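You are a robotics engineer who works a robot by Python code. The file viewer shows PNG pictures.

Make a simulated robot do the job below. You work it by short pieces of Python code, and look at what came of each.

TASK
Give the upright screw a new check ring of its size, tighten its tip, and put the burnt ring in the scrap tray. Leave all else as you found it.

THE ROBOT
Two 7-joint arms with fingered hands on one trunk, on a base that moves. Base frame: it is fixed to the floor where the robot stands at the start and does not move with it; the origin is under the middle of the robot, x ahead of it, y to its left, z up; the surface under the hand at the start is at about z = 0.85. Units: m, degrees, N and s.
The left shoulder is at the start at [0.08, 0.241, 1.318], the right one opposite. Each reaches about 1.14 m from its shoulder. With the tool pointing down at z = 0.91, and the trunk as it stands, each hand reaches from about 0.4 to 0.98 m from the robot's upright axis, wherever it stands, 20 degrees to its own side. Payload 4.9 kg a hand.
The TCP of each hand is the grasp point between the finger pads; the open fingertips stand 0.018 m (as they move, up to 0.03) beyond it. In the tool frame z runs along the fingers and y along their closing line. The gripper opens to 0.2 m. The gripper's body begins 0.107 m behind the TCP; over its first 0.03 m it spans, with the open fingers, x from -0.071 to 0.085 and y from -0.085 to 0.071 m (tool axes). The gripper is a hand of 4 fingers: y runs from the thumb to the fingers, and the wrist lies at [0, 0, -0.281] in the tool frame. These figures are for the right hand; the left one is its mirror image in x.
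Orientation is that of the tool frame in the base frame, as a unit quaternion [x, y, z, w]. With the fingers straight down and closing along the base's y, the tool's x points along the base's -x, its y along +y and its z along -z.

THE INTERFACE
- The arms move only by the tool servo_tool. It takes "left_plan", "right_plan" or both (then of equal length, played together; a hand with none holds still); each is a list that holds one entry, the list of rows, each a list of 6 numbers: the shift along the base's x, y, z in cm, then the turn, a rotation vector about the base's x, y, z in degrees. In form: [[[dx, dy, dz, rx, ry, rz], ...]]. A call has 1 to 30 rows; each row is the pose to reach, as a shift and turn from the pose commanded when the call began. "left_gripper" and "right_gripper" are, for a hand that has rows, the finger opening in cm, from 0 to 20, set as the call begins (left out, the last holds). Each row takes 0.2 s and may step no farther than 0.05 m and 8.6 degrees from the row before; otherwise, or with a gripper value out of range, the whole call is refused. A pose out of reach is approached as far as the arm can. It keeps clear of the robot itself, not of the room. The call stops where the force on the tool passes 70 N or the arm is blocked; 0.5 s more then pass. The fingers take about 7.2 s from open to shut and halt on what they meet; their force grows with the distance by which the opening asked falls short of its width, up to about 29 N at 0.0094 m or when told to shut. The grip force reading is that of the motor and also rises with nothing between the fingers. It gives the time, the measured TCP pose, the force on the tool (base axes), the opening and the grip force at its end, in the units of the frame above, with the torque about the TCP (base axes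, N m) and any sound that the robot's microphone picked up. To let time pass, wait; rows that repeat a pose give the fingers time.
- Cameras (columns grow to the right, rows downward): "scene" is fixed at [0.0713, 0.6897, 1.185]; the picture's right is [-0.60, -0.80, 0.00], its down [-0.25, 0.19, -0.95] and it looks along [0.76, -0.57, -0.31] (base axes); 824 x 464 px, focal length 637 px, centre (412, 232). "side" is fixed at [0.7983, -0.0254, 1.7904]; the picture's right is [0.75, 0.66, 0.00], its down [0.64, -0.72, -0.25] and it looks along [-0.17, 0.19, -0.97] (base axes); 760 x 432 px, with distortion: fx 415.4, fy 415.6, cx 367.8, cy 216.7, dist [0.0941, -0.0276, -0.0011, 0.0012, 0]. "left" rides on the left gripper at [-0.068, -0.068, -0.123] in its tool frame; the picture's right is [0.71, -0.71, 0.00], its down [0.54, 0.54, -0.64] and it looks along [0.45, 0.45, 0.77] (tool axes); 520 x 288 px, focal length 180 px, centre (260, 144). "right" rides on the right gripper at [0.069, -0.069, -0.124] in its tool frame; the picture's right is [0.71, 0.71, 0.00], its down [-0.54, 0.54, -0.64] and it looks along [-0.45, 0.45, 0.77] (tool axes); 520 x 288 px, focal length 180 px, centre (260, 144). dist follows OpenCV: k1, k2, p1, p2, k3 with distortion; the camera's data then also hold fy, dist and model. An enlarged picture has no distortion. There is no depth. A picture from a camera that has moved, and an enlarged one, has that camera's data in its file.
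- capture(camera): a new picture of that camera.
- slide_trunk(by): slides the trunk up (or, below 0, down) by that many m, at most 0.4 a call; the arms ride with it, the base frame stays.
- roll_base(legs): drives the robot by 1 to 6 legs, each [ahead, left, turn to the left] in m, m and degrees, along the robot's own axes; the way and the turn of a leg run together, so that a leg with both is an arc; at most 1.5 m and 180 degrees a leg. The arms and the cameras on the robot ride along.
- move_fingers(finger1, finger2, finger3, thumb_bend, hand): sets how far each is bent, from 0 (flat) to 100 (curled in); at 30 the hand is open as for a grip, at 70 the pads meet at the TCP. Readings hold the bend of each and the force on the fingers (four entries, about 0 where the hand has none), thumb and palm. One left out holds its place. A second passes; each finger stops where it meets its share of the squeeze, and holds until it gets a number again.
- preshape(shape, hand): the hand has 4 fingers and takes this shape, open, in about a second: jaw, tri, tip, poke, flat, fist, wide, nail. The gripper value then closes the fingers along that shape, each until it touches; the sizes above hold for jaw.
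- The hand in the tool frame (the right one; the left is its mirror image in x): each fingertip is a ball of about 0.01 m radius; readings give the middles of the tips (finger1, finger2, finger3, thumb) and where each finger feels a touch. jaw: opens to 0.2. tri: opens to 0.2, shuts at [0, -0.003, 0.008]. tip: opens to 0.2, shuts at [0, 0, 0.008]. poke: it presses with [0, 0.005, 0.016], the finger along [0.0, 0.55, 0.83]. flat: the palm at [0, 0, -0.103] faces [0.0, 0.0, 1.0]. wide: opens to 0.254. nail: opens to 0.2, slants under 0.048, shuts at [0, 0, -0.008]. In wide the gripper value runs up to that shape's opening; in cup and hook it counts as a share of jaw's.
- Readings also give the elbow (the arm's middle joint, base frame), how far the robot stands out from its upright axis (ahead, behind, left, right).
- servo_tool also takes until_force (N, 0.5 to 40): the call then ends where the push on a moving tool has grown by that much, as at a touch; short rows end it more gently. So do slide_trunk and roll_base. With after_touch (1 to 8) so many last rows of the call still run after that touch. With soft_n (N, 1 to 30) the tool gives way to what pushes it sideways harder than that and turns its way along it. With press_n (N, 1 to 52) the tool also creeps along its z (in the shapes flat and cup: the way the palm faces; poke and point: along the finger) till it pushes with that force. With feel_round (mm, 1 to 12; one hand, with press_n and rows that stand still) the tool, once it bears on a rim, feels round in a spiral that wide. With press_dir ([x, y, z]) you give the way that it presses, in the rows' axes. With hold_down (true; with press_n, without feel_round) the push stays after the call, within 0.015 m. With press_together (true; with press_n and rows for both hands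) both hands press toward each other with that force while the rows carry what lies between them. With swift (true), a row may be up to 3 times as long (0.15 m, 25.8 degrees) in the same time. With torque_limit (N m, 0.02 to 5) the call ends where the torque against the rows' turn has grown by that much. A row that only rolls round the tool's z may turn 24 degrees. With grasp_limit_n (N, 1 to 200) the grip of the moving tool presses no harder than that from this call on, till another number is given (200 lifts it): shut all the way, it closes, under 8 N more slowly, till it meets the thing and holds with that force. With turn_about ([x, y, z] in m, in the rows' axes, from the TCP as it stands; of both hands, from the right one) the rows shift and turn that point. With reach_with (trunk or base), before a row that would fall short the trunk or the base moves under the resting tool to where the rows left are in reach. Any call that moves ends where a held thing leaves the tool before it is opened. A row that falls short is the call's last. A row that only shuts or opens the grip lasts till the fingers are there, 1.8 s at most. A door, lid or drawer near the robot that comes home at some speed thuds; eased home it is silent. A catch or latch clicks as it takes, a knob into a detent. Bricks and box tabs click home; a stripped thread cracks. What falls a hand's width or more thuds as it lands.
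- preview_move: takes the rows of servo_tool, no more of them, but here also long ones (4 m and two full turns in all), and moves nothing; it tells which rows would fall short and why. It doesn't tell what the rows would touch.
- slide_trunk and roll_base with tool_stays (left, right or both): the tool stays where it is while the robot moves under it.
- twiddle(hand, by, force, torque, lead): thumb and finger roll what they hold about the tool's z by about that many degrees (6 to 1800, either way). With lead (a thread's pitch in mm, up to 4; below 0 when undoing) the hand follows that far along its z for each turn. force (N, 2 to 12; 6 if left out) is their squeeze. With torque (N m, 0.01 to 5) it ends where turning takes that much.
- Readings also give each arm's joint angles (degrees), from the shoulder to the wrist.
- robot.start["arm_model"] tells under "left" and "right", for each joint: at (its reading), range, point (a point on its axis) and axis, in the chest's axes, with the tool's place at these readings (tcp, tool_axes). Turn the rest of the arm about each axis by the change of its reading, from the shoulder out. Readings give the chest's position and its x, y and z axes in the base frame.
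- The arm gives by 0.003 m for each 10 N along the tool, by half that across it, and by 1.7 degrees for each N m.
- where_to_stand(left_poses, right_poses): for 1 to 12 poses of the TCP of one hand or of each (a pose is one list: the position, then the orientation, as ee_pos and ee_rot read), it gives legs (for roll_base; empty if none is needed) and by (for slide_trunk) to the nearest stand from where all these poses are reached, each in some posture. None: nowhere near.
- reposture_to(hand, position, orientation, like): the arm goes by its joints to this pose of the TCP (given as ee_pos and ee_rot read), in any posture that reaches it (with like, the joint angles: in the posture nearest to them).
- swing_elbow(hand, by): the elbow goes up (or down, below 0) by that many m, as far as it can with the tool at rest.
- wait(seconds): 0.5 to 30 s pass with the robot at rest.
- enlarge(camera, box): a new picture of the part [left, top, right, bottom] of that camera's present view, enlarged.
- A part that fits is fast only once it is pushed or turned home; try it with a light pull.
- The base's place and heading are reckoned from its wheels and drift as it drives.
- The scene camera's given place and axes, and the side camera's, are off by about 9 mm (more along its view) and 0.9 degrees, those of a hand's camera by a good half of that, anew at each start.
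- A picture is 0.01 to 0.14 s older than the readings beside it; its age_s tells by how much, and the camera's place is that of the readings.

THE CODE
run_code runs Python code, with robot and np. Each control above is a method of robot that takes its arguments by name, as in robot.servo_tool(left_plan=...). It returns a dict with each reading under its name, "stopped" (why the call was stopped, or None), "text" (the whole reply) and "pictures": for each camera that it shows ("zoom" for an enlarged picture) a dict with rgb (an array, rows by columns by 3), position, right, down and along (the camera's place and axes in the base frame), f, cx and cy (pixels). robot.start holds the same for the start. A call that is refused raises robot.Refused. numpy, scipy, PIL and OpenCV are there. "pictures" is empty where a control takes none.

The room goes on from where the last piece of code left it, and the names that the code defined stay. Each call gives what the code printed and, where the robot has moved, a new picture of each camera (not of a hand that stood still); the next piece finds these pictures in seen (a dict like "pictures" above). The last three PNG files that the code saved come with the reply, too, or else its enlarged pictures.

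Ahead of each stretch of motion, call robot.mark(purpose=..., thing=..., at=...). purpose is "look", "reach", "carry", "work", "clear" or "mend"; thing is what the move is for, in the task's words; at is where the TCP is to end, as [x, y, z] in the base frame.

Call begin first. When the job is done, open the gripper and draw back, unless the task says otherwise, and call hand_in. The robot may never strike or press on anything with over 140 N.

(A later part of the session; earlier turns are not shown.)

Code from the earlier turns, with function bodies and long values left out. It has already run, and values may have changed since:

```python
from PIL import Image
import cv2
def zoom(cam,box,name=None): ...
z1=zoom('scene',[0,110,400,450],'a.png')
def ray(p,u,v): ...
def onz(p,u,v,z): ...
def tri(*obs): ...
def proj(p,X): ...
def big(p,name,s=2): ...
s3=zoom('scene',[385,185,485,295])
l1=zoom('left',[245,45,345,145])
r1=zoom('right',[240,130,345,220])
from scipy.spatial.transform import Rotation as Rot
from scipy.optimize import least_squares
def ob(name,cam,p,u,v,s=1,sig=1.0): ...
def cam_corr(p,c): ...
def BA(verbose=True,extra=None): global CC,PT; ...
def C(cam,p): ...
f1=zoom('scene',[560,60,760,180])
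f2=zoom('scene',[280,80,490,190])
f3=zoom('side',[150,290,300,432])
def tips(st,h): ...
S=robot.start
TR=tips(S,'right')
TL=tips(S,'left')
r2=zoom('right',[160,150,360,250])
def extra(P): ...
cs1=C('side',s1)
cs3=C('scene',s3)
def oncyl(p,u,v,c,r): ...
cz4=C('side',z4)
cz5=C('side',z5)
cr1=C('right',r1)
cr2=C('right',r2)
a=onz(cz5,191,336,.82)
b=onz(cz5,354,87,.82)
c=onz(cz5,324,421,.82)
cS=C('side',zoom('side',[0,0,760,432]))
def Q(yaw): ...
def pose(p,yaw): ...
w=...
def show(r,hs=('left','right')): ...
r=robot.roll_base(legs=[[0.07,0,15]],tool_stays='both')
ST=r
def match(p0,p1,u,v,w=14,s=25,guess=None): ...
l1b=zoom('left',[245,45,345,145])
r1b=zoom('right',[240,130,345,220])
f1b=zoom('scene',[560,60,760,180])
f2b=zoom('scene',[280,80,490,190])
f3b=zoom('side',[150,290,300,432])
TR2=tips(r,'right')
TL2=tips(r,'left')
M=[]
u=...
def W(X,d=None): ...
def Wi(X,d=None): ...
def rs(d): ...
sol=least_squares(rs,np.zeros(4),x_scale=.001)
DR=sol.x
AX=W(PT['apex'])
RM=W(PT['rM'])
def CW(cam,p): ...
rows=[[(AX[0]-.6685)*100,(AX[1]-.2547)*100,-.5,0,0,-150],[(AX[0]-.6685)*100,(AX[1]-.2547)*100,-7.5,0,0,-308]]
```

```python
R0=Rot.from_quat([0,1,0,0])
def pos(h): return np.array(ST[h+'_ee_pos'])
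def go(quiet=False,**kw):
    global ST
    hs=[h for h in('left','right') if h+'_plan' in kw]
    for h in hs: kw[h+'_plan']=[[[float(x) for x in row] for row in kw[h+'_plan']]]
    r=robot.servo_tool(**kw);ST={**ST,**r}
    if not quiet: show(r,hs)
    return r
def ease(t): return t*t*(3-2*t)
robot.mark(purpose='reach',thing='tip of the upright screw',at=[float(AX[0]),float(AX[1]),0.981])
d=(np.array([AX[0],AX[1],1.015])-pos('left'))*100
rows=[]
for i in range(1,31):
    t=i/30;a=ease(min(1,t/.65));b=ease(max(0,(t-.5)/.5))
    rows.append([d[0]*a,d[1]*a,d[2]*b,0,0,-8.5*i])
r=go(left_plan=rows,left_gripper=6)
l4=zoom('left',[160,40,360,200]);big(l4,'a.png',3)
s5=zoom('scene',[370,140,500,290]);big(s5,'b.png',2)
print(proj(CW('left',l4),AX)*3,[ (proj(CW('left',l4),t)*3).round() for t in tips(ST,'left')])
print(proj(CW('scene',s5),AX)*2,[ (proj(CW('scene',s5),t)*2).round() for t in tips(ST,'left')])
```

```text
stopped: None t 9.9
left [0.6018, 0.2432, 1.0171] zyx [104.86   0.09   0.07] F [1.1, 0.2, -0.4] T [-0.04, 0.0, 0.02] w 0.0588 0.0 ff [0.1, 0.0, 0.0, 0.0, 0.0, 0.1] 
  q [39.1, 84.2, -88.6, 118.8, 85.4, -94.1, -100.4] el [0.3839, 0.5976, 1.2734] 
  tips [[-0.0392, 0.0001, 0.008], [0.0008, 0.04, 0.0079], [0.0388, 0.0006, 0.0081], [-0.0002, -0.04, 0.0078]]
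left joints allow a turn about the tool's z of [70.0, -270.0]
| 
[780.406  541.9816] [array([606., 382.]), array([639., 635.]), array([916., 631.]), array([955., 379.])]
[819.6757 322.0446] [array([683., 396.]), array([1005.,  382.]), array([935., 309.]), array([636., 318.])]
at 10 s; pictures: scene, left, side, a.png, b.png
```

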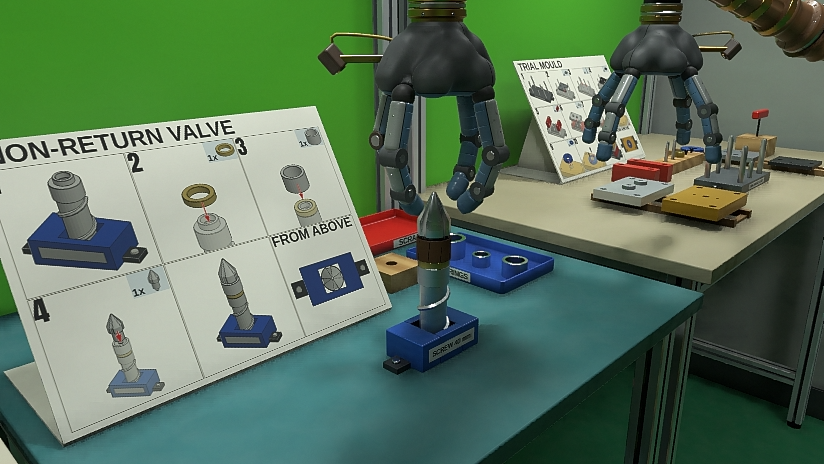

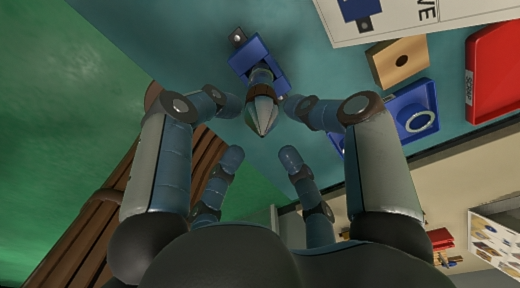

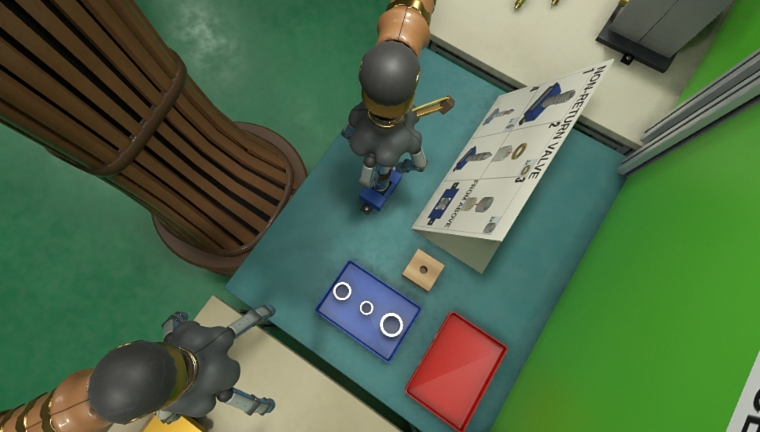

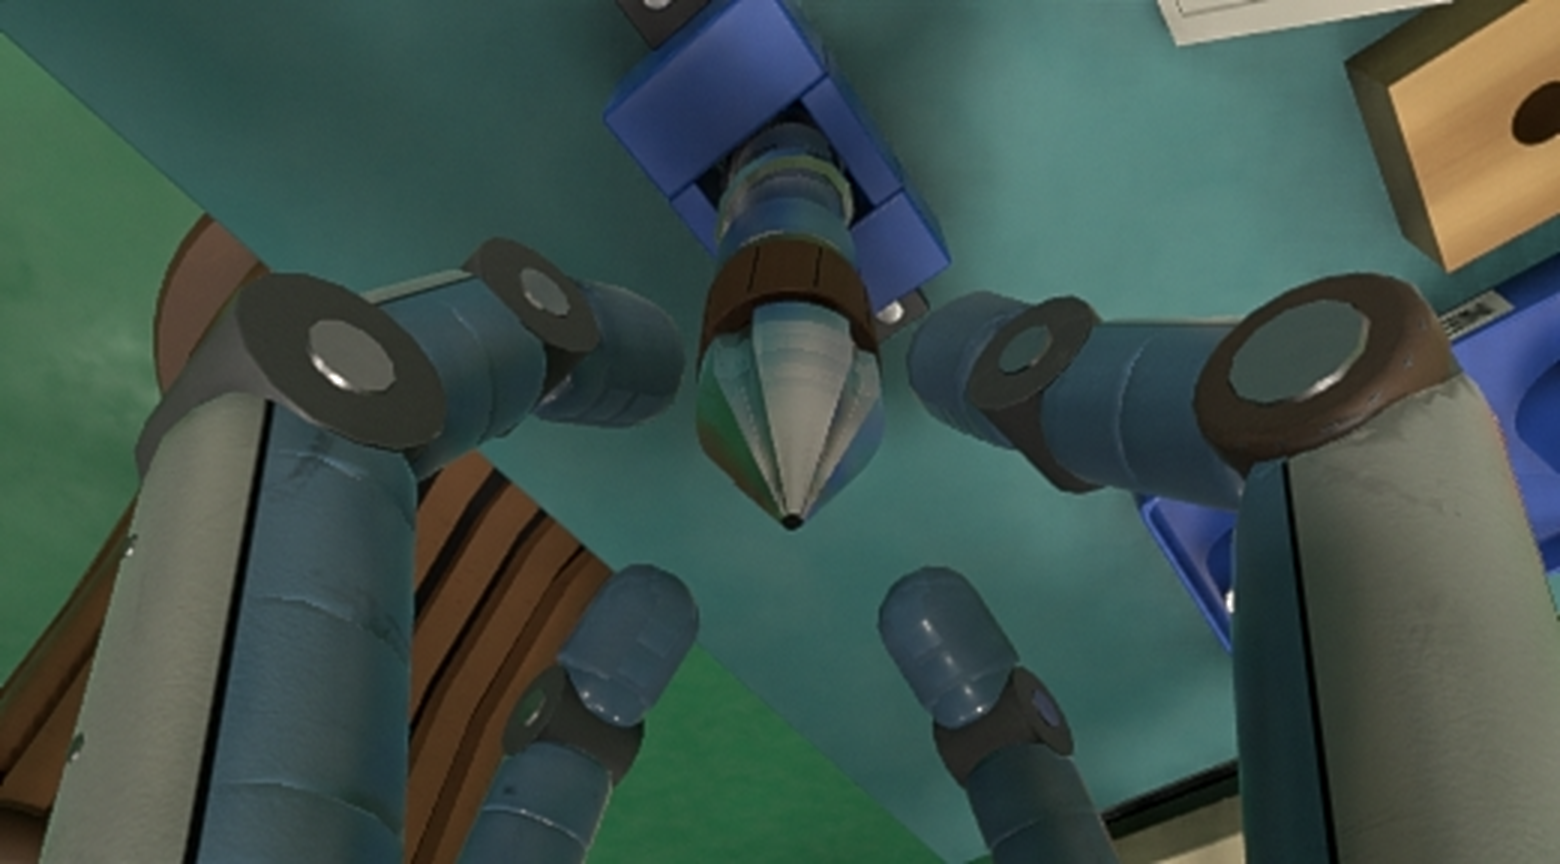

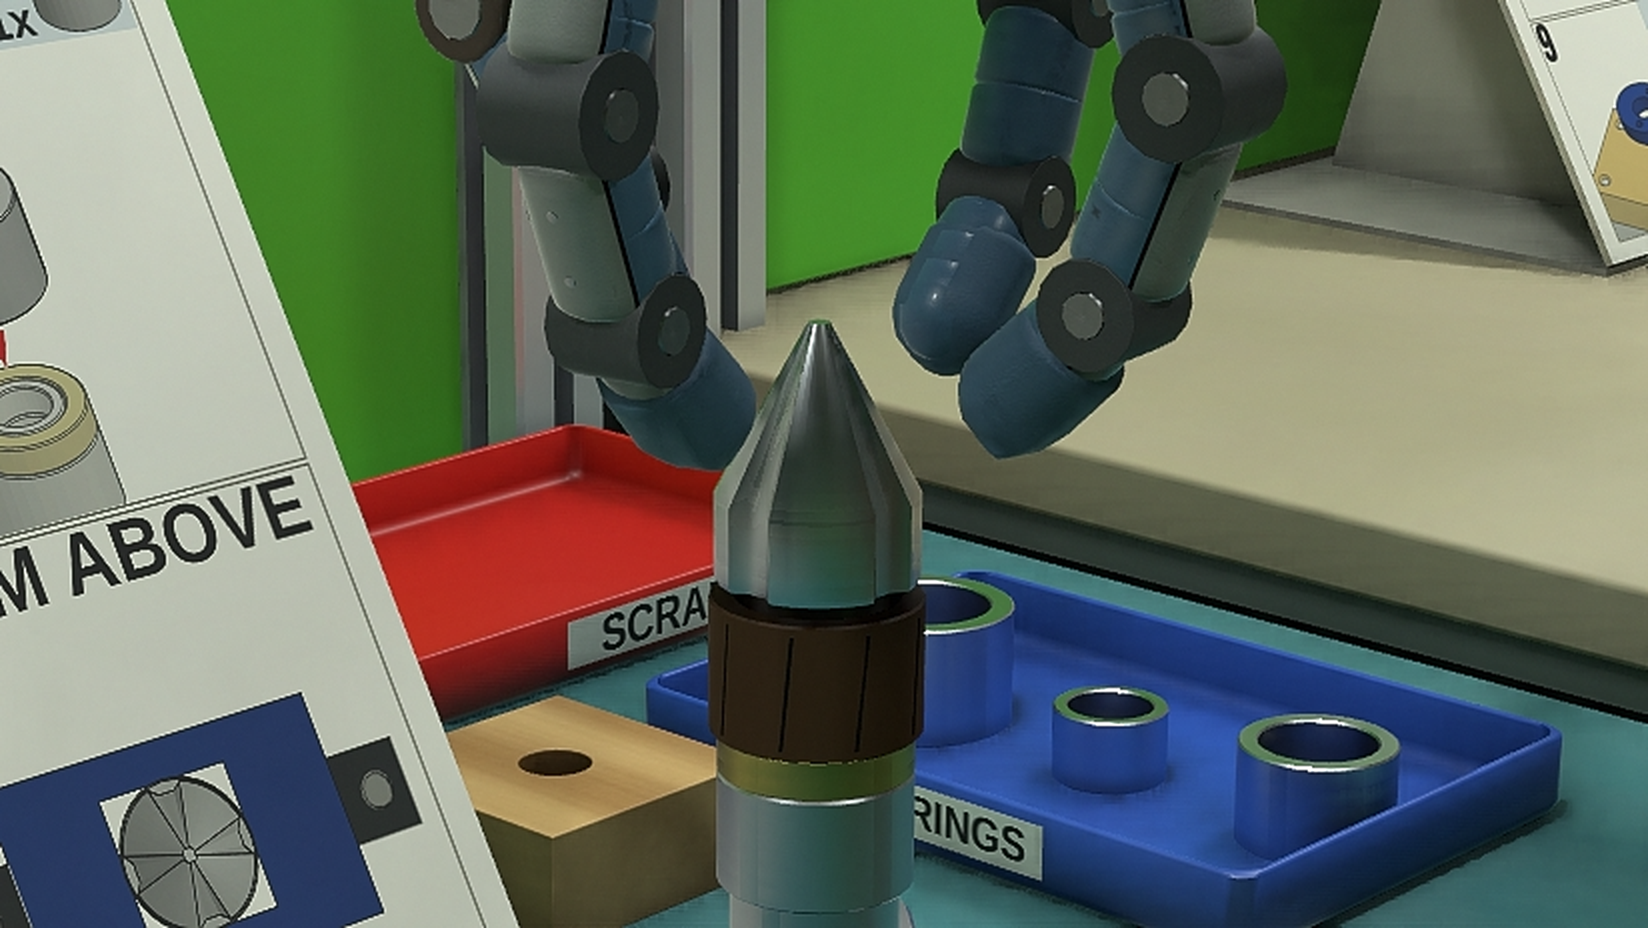

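```python
rows=[[0,0,-3.4*ease(i/7),0,0,-53*i/7] for i in range(1,8)]
r=go(left_plan=rows,left_gripper=4.6)
r=go(left_plan=[[0]*6],left_gripper=2.6)
print(r['text'])
s5=zoom('scene',[370,160,500,290]);big(s5,'b.png',2)
```

```text
stopped: None t 11.6
left [0.6027, 0.242, 0.9818] zyx [51.8   0.1   0.21] F [0.0, 0.7, 0.9] T [0.0, -0.01, -0.02] w 0.0467 0.1 ff [0.1, 0.1, 0.1, 0.0, 0.0, 0.1] 
  q [39.2, 83.9, -93.1, 118.3, 83.0, -90.3, -153.6] el [0.384, 0.5963, 1.269] 
  tips [[-0.0331, -0.0002, 0.0078], [-0.0009, 0.0332, 0.0078], [0.0331, -0.0007, 0.0084], [0.0003, -0.0335, 0.008]]
left joints allow a turn about the tool's z of [10.0, -330.0]
| 
stopped: None t 13.1
left [0.6022, 0.2425, 0.981] zyx [51.95 -0.05  0.15] F [1.2, -0.1, 0.1] T [0.02, -0.04, -0.01] w 0.0332 24.1 ff [22.9, 23.5, 21.9, 0.0, 24.6, 0.0] 
  q [39.3, 83.8, -93.1, 118.4, 82.8, -90.2, -153.4] el [0.384, 0.5963, 1.269] 
  tips [[-0.0253, 0.0003, 0.0074], [0.0002, 0.025, 0.0064], [0.0239, 0.0001, 0.0064], [0.0002, -0.0246, 0.0069]]
left_mean force [0.43, -0.06, 0.12]
left_touch [[-0.019, 0.001, 0.0066], [-0.0003, 0.0186, 0.0067], [0.0185, 0.0009, 0.0074], [-0.0003, -0.0185, 0.0067]]
right_mean force [-0.08, 0.02, -0.07]
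left joints allow a turn about the tool's z of [10.0, -330.0]
| 
time_s: 13.1
left_ee_pos: [0.6022, 0.2425, 0.981]
left_ee_rot: [-0.438, 0.899, 0.001, 0.001]
left_force: [1.2, -0.1, 0.1]
left_mean force: [0.43, -0.06, 0.12]
left_torque: [0.02, -0.04, -0.01]
left_grip_width: 0.0332
left_grip_force: 24.1
left_shape: jaw
left_bend: [64.0, 64.0, 65.0, 63.0]
left_finger forces: [22.9, 23.5, 21.9, 0.0, 24.6, 0.0]
left_fingertips: [[-0.0253, 0.0003, 0.0074], [0.0002, 0.025, 0.0064], [0.0239, 0.0001, 0.0064], [0.0002, -0.0246, 0.0069]]
left_touch: [[-0.019, 0.001, 0.0066], [-0.0003, 0.0186, 0.0067], [0.0185, 0.0009, 0.0074], [-0.0003, -0.0185, 0.0067]]
left_joint angles: [39.3, 83.8, -93.1, 118.4, 82.8, -90.2, -153.4]
left_elbow: [0.384, 0.5963, 1.269]
right_ee_pos: [0.6394, -0.2317, 1.0145]
right_ee_rot: [0.002, 1.0, 0.0, 0.0]
right_force: [-0.9, -0.7, 0.0]
right_mean force: [-0.08, 0.02, -0.07]
right_torque: [-0.03, -0.01, 0.01]
right_grip_width: 0.1997
right_grip_force: 0.0
right_shape: jaw
right_bend: [30.0, 30.0, 30.0, 30.0]
right_finger forces: [0.1, 0.0, 0.0, 0.0, 0.0, 0.0]
right_fingertips: [[0.1097, 0.0006, 0.0082], [0.0009, 0.109, 0.008], [-0.1087, 0.0003, 0.0083], [-0.0007, -0.1097, 0.0072]]
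right_joint angles: [78.5, 65.8, -79.5, 132.1, 77.6, -113.3, -26.4]
right_elbow: [0.4306, -0.5568, 1.1419]
left joints allow a turn about the tool's z of: [10.0, -330.0]
trunk travel left (down, up): [-0.336, 0.504]
robot x, y, heading: [0.0695, 0.0102, 14.7]
stands out: [0.7, 0.3, 0.562, 0.729]
chest position: [0.0769, 0.0085, 1.3179]
chest axes: [[0.9676, 0.2523, -0.0043], [-0.2523, 0.9676, 0.001], [0.0044, 0.0001, 1.0]]
at 13 s; pictures: scene, left, side, b.png
```

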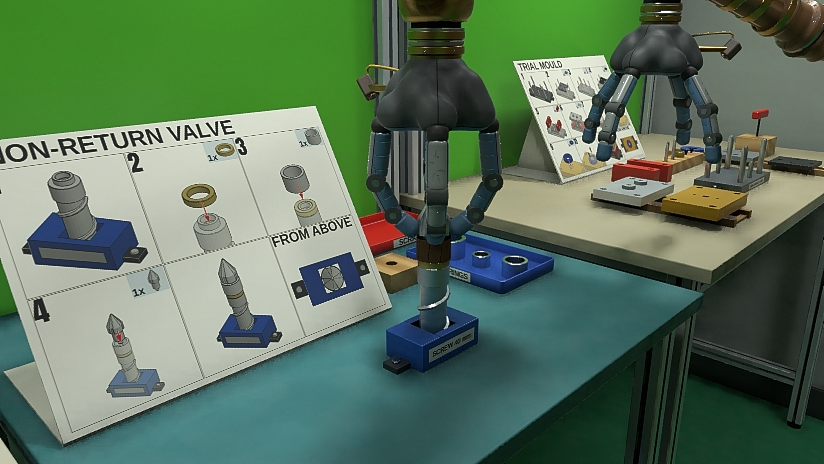

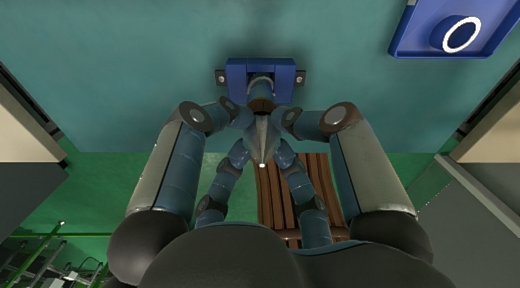

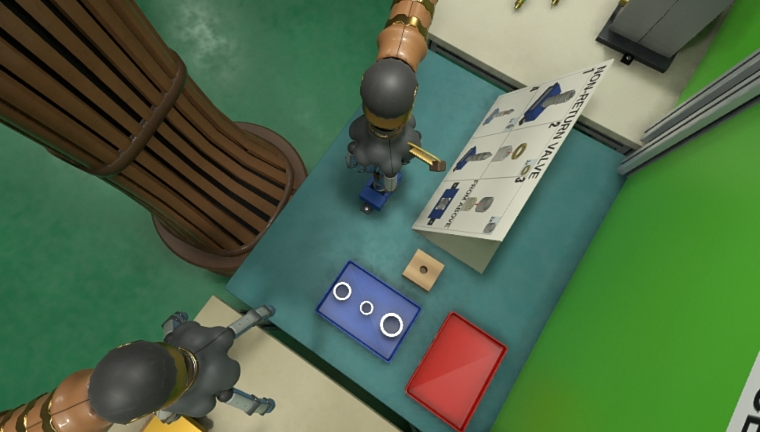

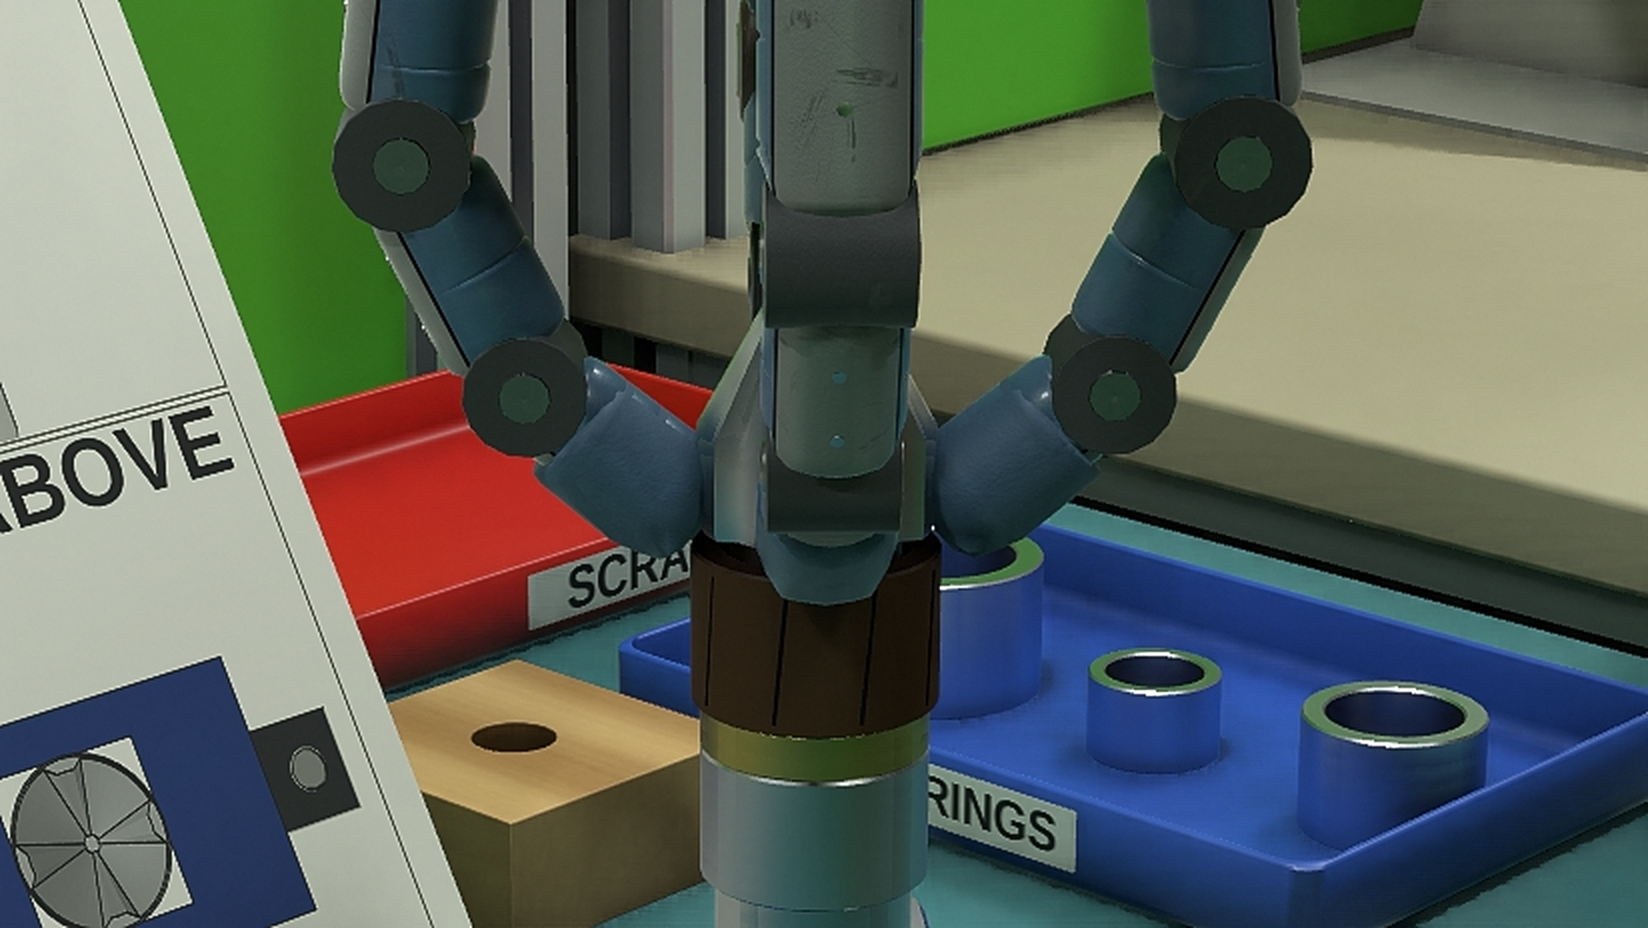

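```python
GRIP0=dict(ST);lref=zoom('left',[200,50,325,190]);sref=s5
robot.mark(purpose='work',thing='tip of the upright screw',at=[0.602,0.2425,0.981])
rows=[[0,0,.2*a/360,0,0,a] for a in (3,7,12,18,26,35,45)]
r=go(left_plan=rows,torque_limit=1.0)
l5=zoom('left',[200,50,325,190]);big(l5,'a.png',3)
big(lref,'c.png',3)
s6=zoom('scene',[370,160,500,290]);big(s6,'b.png',2)
```

```text
stopped: None t 14.9
left [0.6022, 0.243, 0.9815] zyx [96.9  -0.31  0.18] F [2.8, 1.4, 0.7] T [-0.01, -0.01, -0.04] w 0.0328 20.8 ff [18.5, 19.7, 21.9, 0.0, 23.0, 0.1] 
  q [39.4, 82.1, -91.8, 118.6, 81.6, -92.2, -108.5] el [0.3812, 0.5964, 1.2558] 
  tips [[-0.0253, 0.0003, 0.0074], [0.0005, 0.0248, 0.0071], [0.0249, -0.0002, 0.007], [0.0002, -0.0248, 0.0072]]
left_touch [[-0.0193, -0.0005, 0.0068], [0.0008, 0.0188, 0.0073], [0.0183, -0.0005, 0.0067], [0.0001, -0.018, 0.0074]]
left joints allow a turn about the tool's z of [60.0, -280.0]
|
at 15 s; pictures: scene, left, side, a.png, c.png, b.png
```

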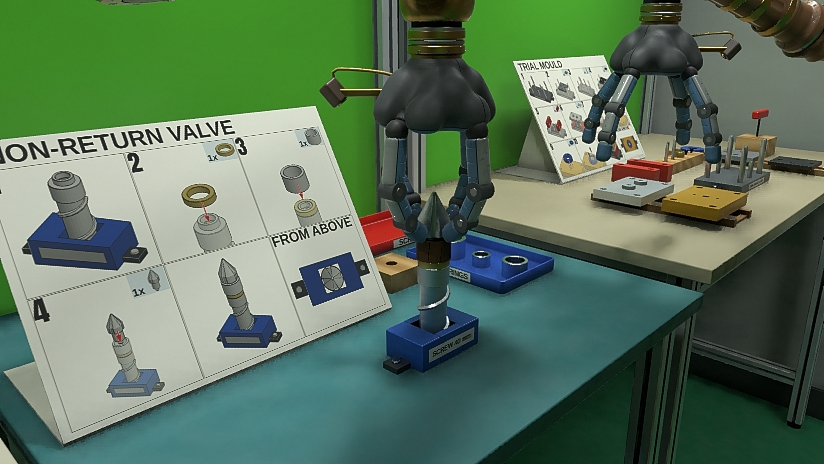

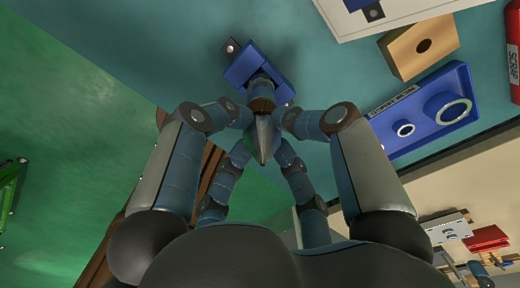

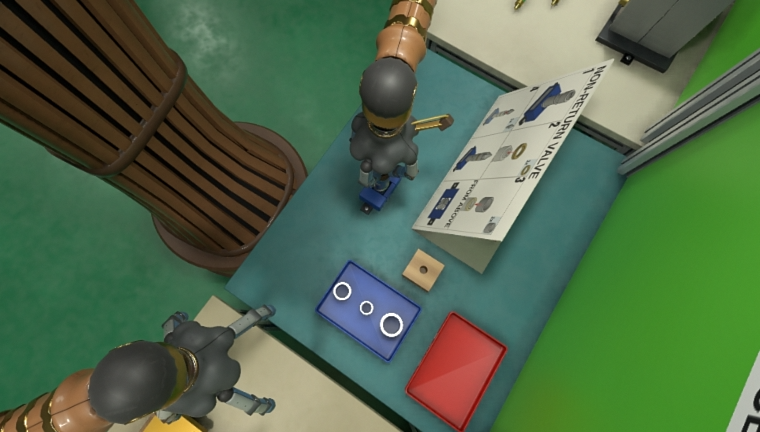

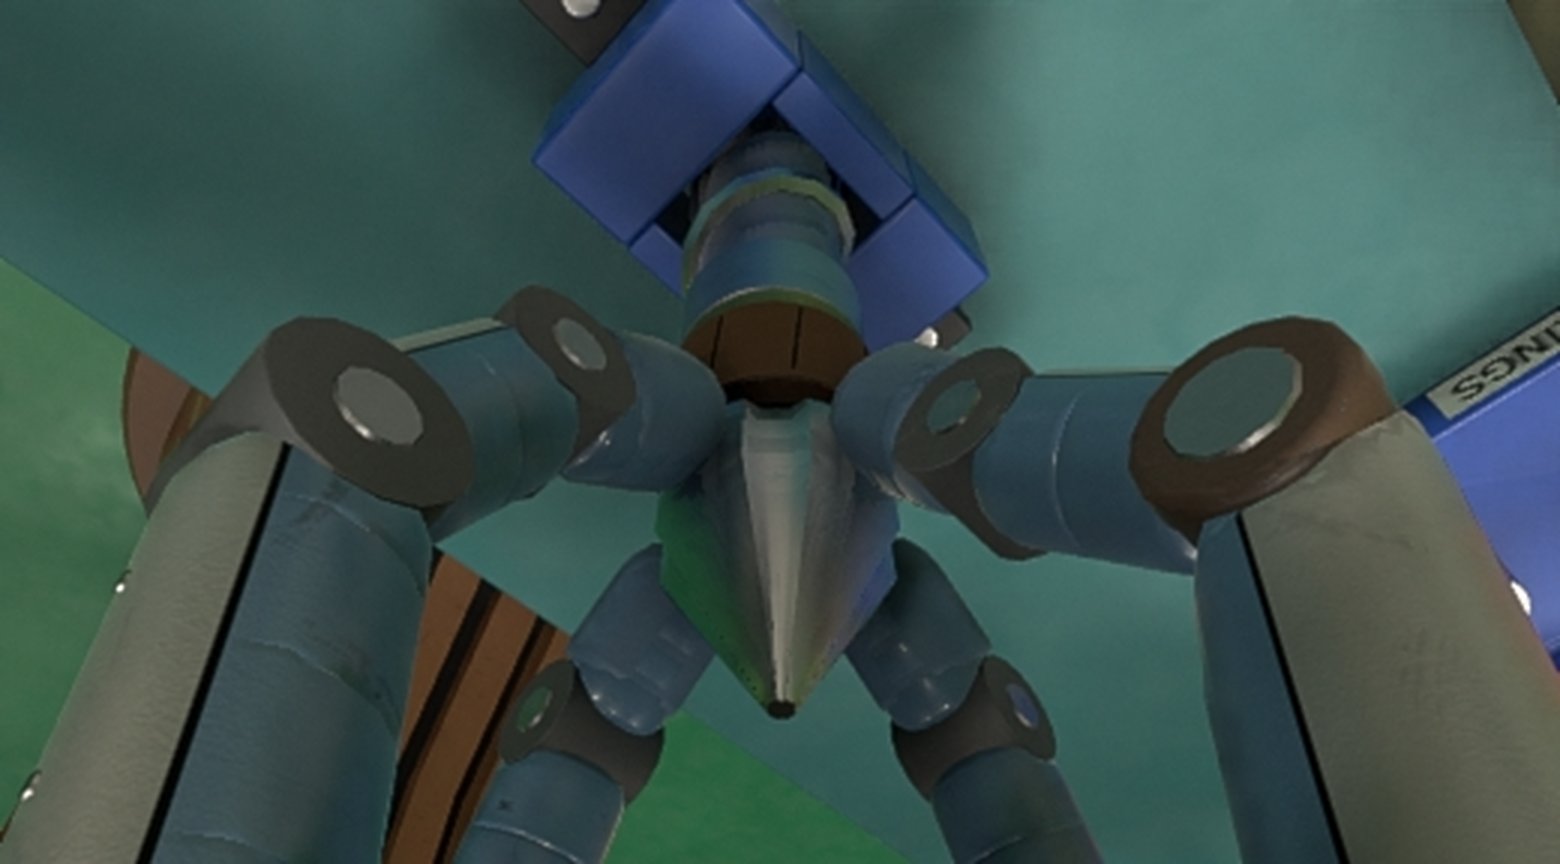

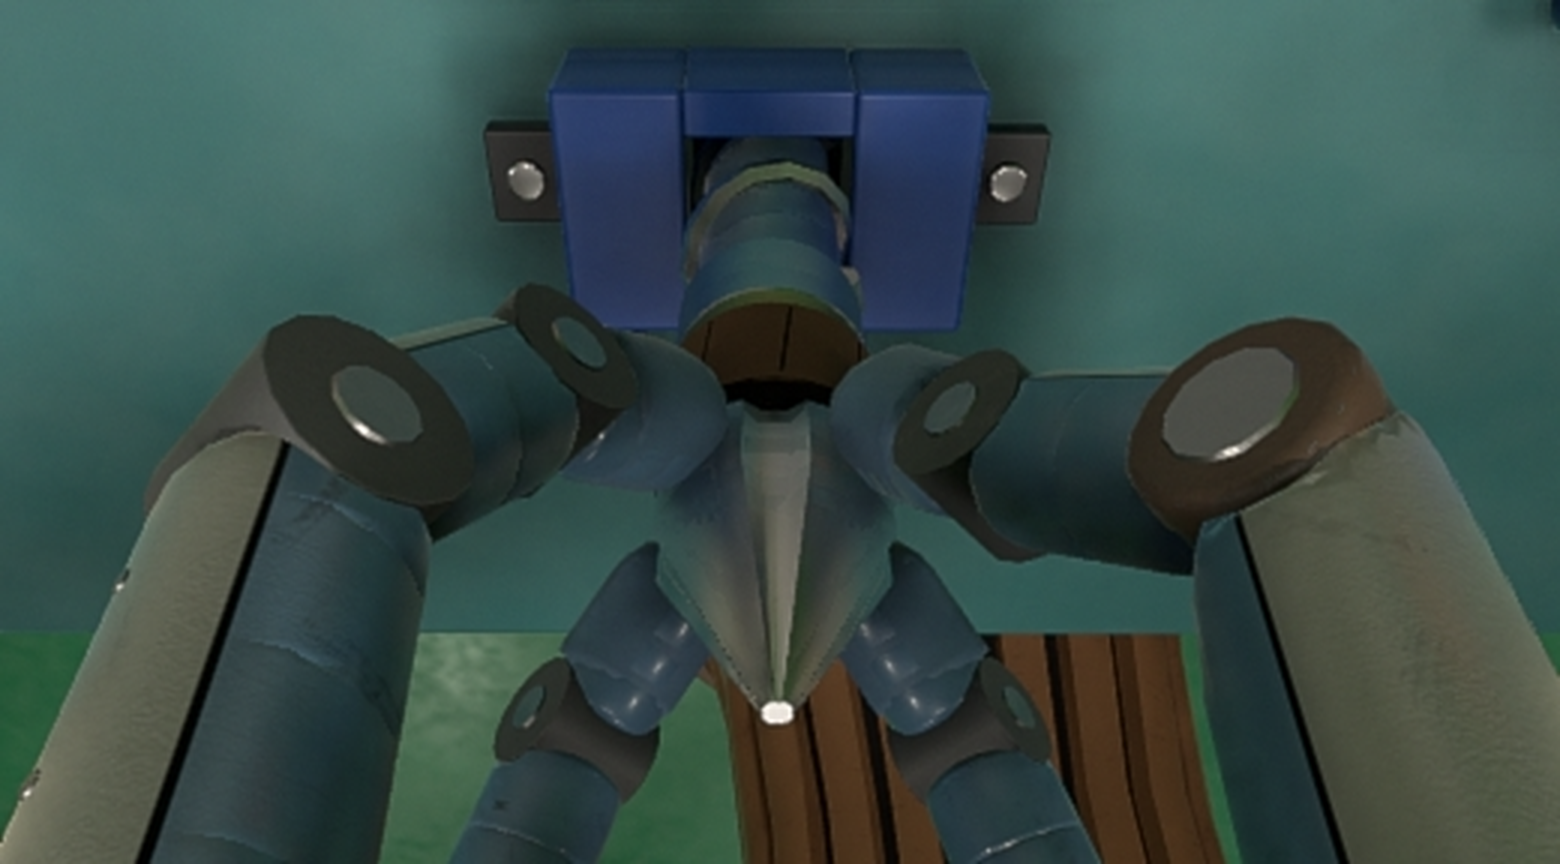

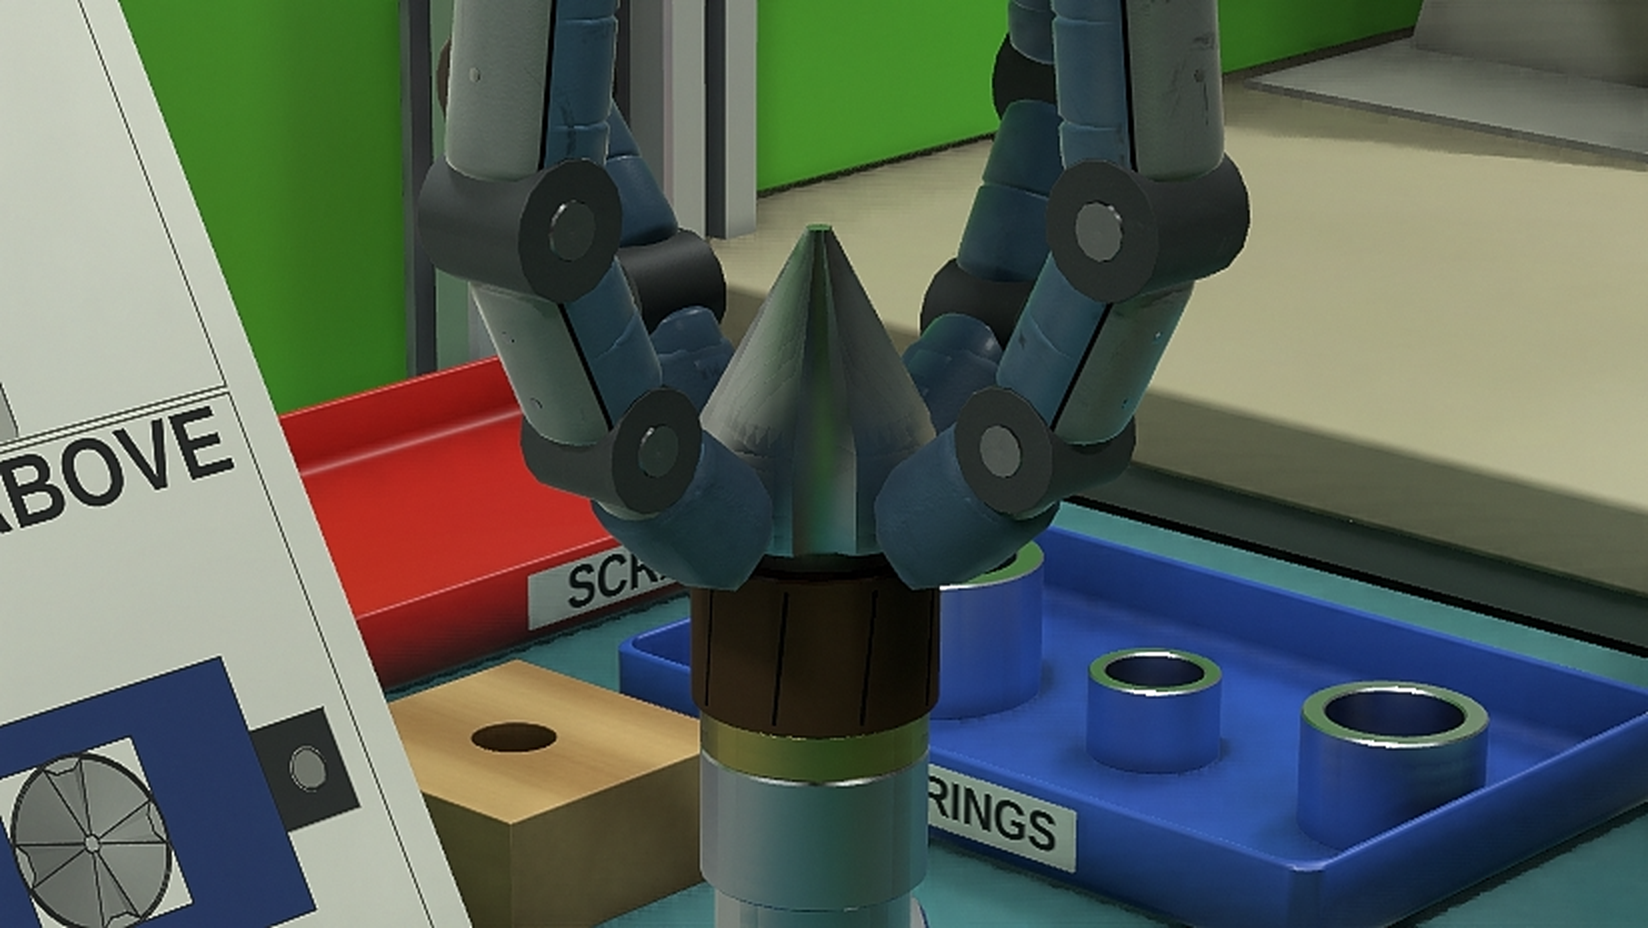

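```python
def apex_z(guess_dz=0):
    p=zoom('scene',[385,175,485,285])
    g=proj(C('scene',p),PT['apex']+[0,0,guess_dz]);return p,g
def zat(p,u,v,r=0): return oncyl(C('scene',p),u,v,PT['apex'],r)[2]
print('apex now',zat(s6,820/2,228/2),'was',zat(s3,818/2,60/2))
rows=[[0,0,.25*a/360,0,0,a] for a in np.linspace(0,270,14)[1:]]
try: r=go(left_plan=rows,torque_limit=0.8)
except robot.Refused as e: print(e)
s7=zoom('scene',[370,160,500,290]);big(s7,'b.png',2)
```

```text
apex now 1.0142955382579277 was 1.0141063189832293
stopped: None t 17.9
left [0.6009, 0.2414, 0.9825] zyx [7.   0.12 0.11] F [1.6, 1.8, -4.4] T [0.01, -0.01, -0.06] w 0.0327 20.1 ff [18.9, 19.1, 17.4, 0.0, 18.4, 0.0] 
  q [36.7, 59.8, -75.3, 118.4, 67.8, -115.6, 155.0] el [0.3602, 0.5417, 1.1024] 
  tips [[-0.0253, 0.0004, 0.0079], [0.0001, 0.0253, 0.0074], [0.0252, 0.0, 0.0069], [-0.0001, -0.0239, 0.0069]]
left_touch [[-0.0178, -0.0003, 0.0078], [0.0007, 0.0191, 0.0071], [0.0176, 0.0003, 0.007], [0.0006, -0.0169, 0.0068]]
left joints allow a turn about the tool's z of [330.0, -10.0]
|
at 18 s; pictures: scene, left, side, b.png
```

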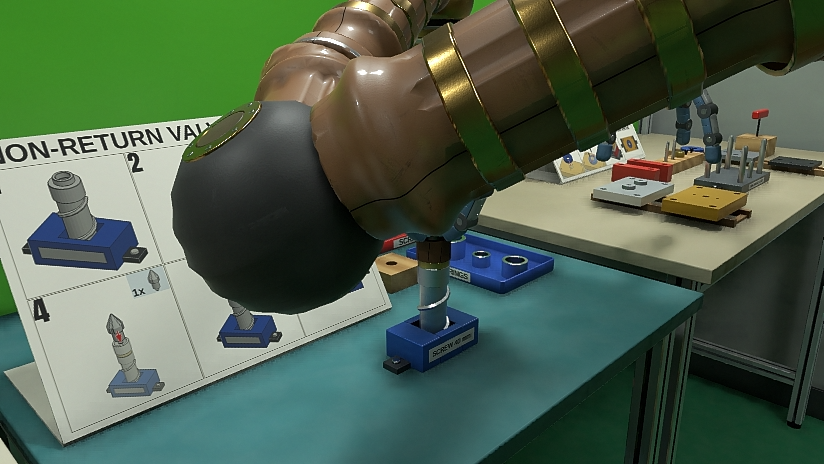

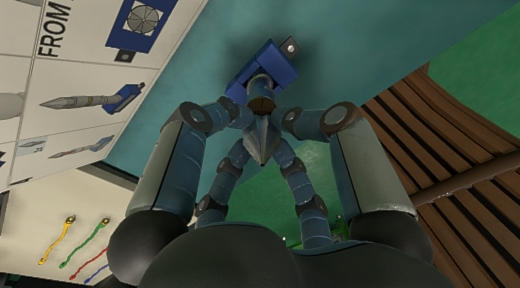

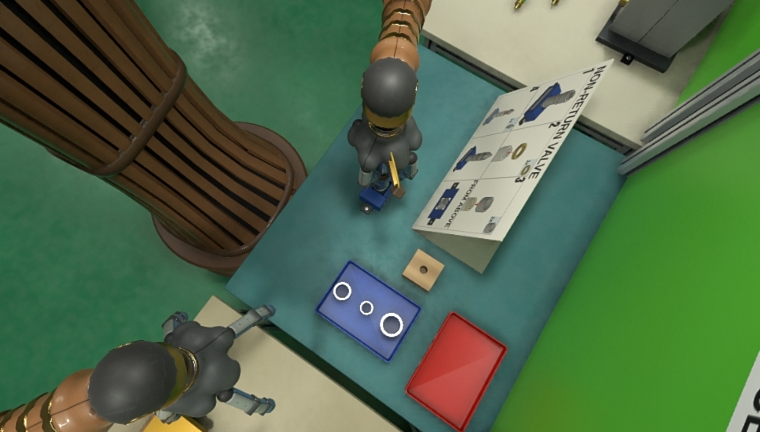

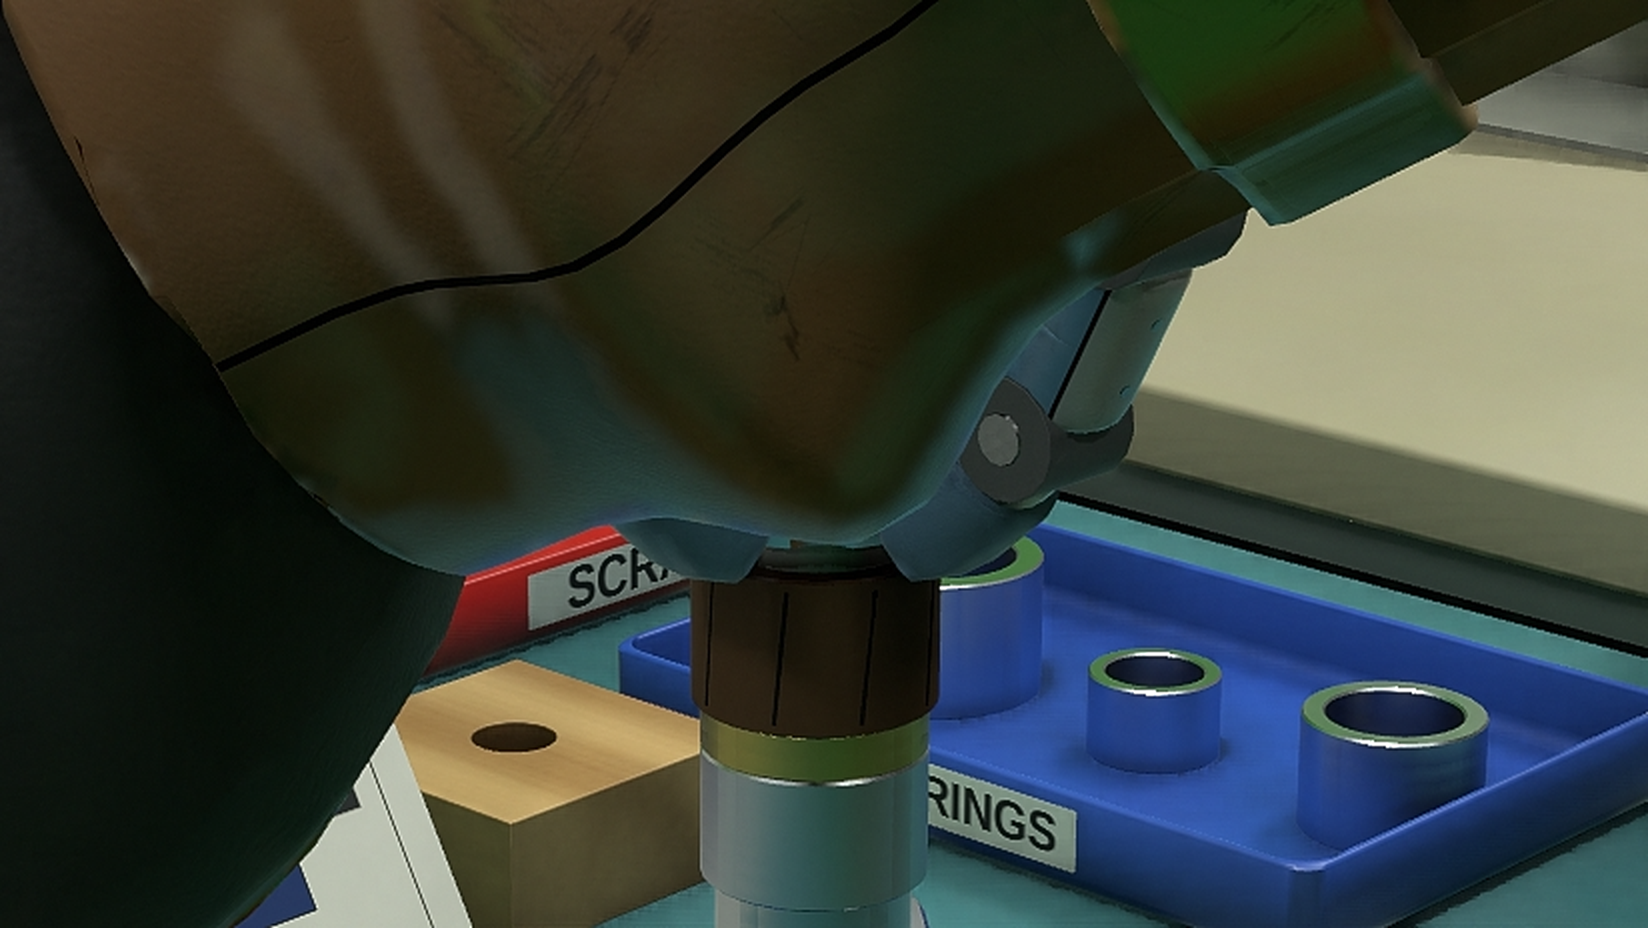

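```python
ZC=0.25+1.875  # commanded rise in mm since the first grip
r=go(left_plan=[[0,0,.2,0,0,0]]);ZC+=2
s8=zoom('scene',[370,160,500,290]);big(s8,'b.png',2)
```

```text
stopped: None t 18.6
left [0.6008, 0.2414, 0.9827] zyx [ 6.65  0.   -0.  ] F [2.4, 2.1, -9.3] T [0.04, -0.05, -0.03] w 0.0326 20.4 ff [18.8, 18.3, 16.8, 0.0, 17.5, 0.0] 
  q [37.2, 61.7, -76.7, 118.6, 69.2, -113.9, 155.6] el [0.3657, 0.5508, 1.1153] 
  tips [[-0.0253, 0.0004, 0.0079], [0.0002, 0.0244, 0.0074], [0.0252, 0.0, 0.0069], [-0.0001, -0.0239, 0.0069]]
left_touch [[-0.0191, 0.0001, 0.0082], [0.0003, 0.0196, 0.0074], [0.0174, 0.0005, 0.0083], [-0.0007, -0.0179, 0.0078]]
left joints allow a turn about the tool's z of [330.0, -10.0]
|
at 19 s; pictures: scene, side, b.png
```

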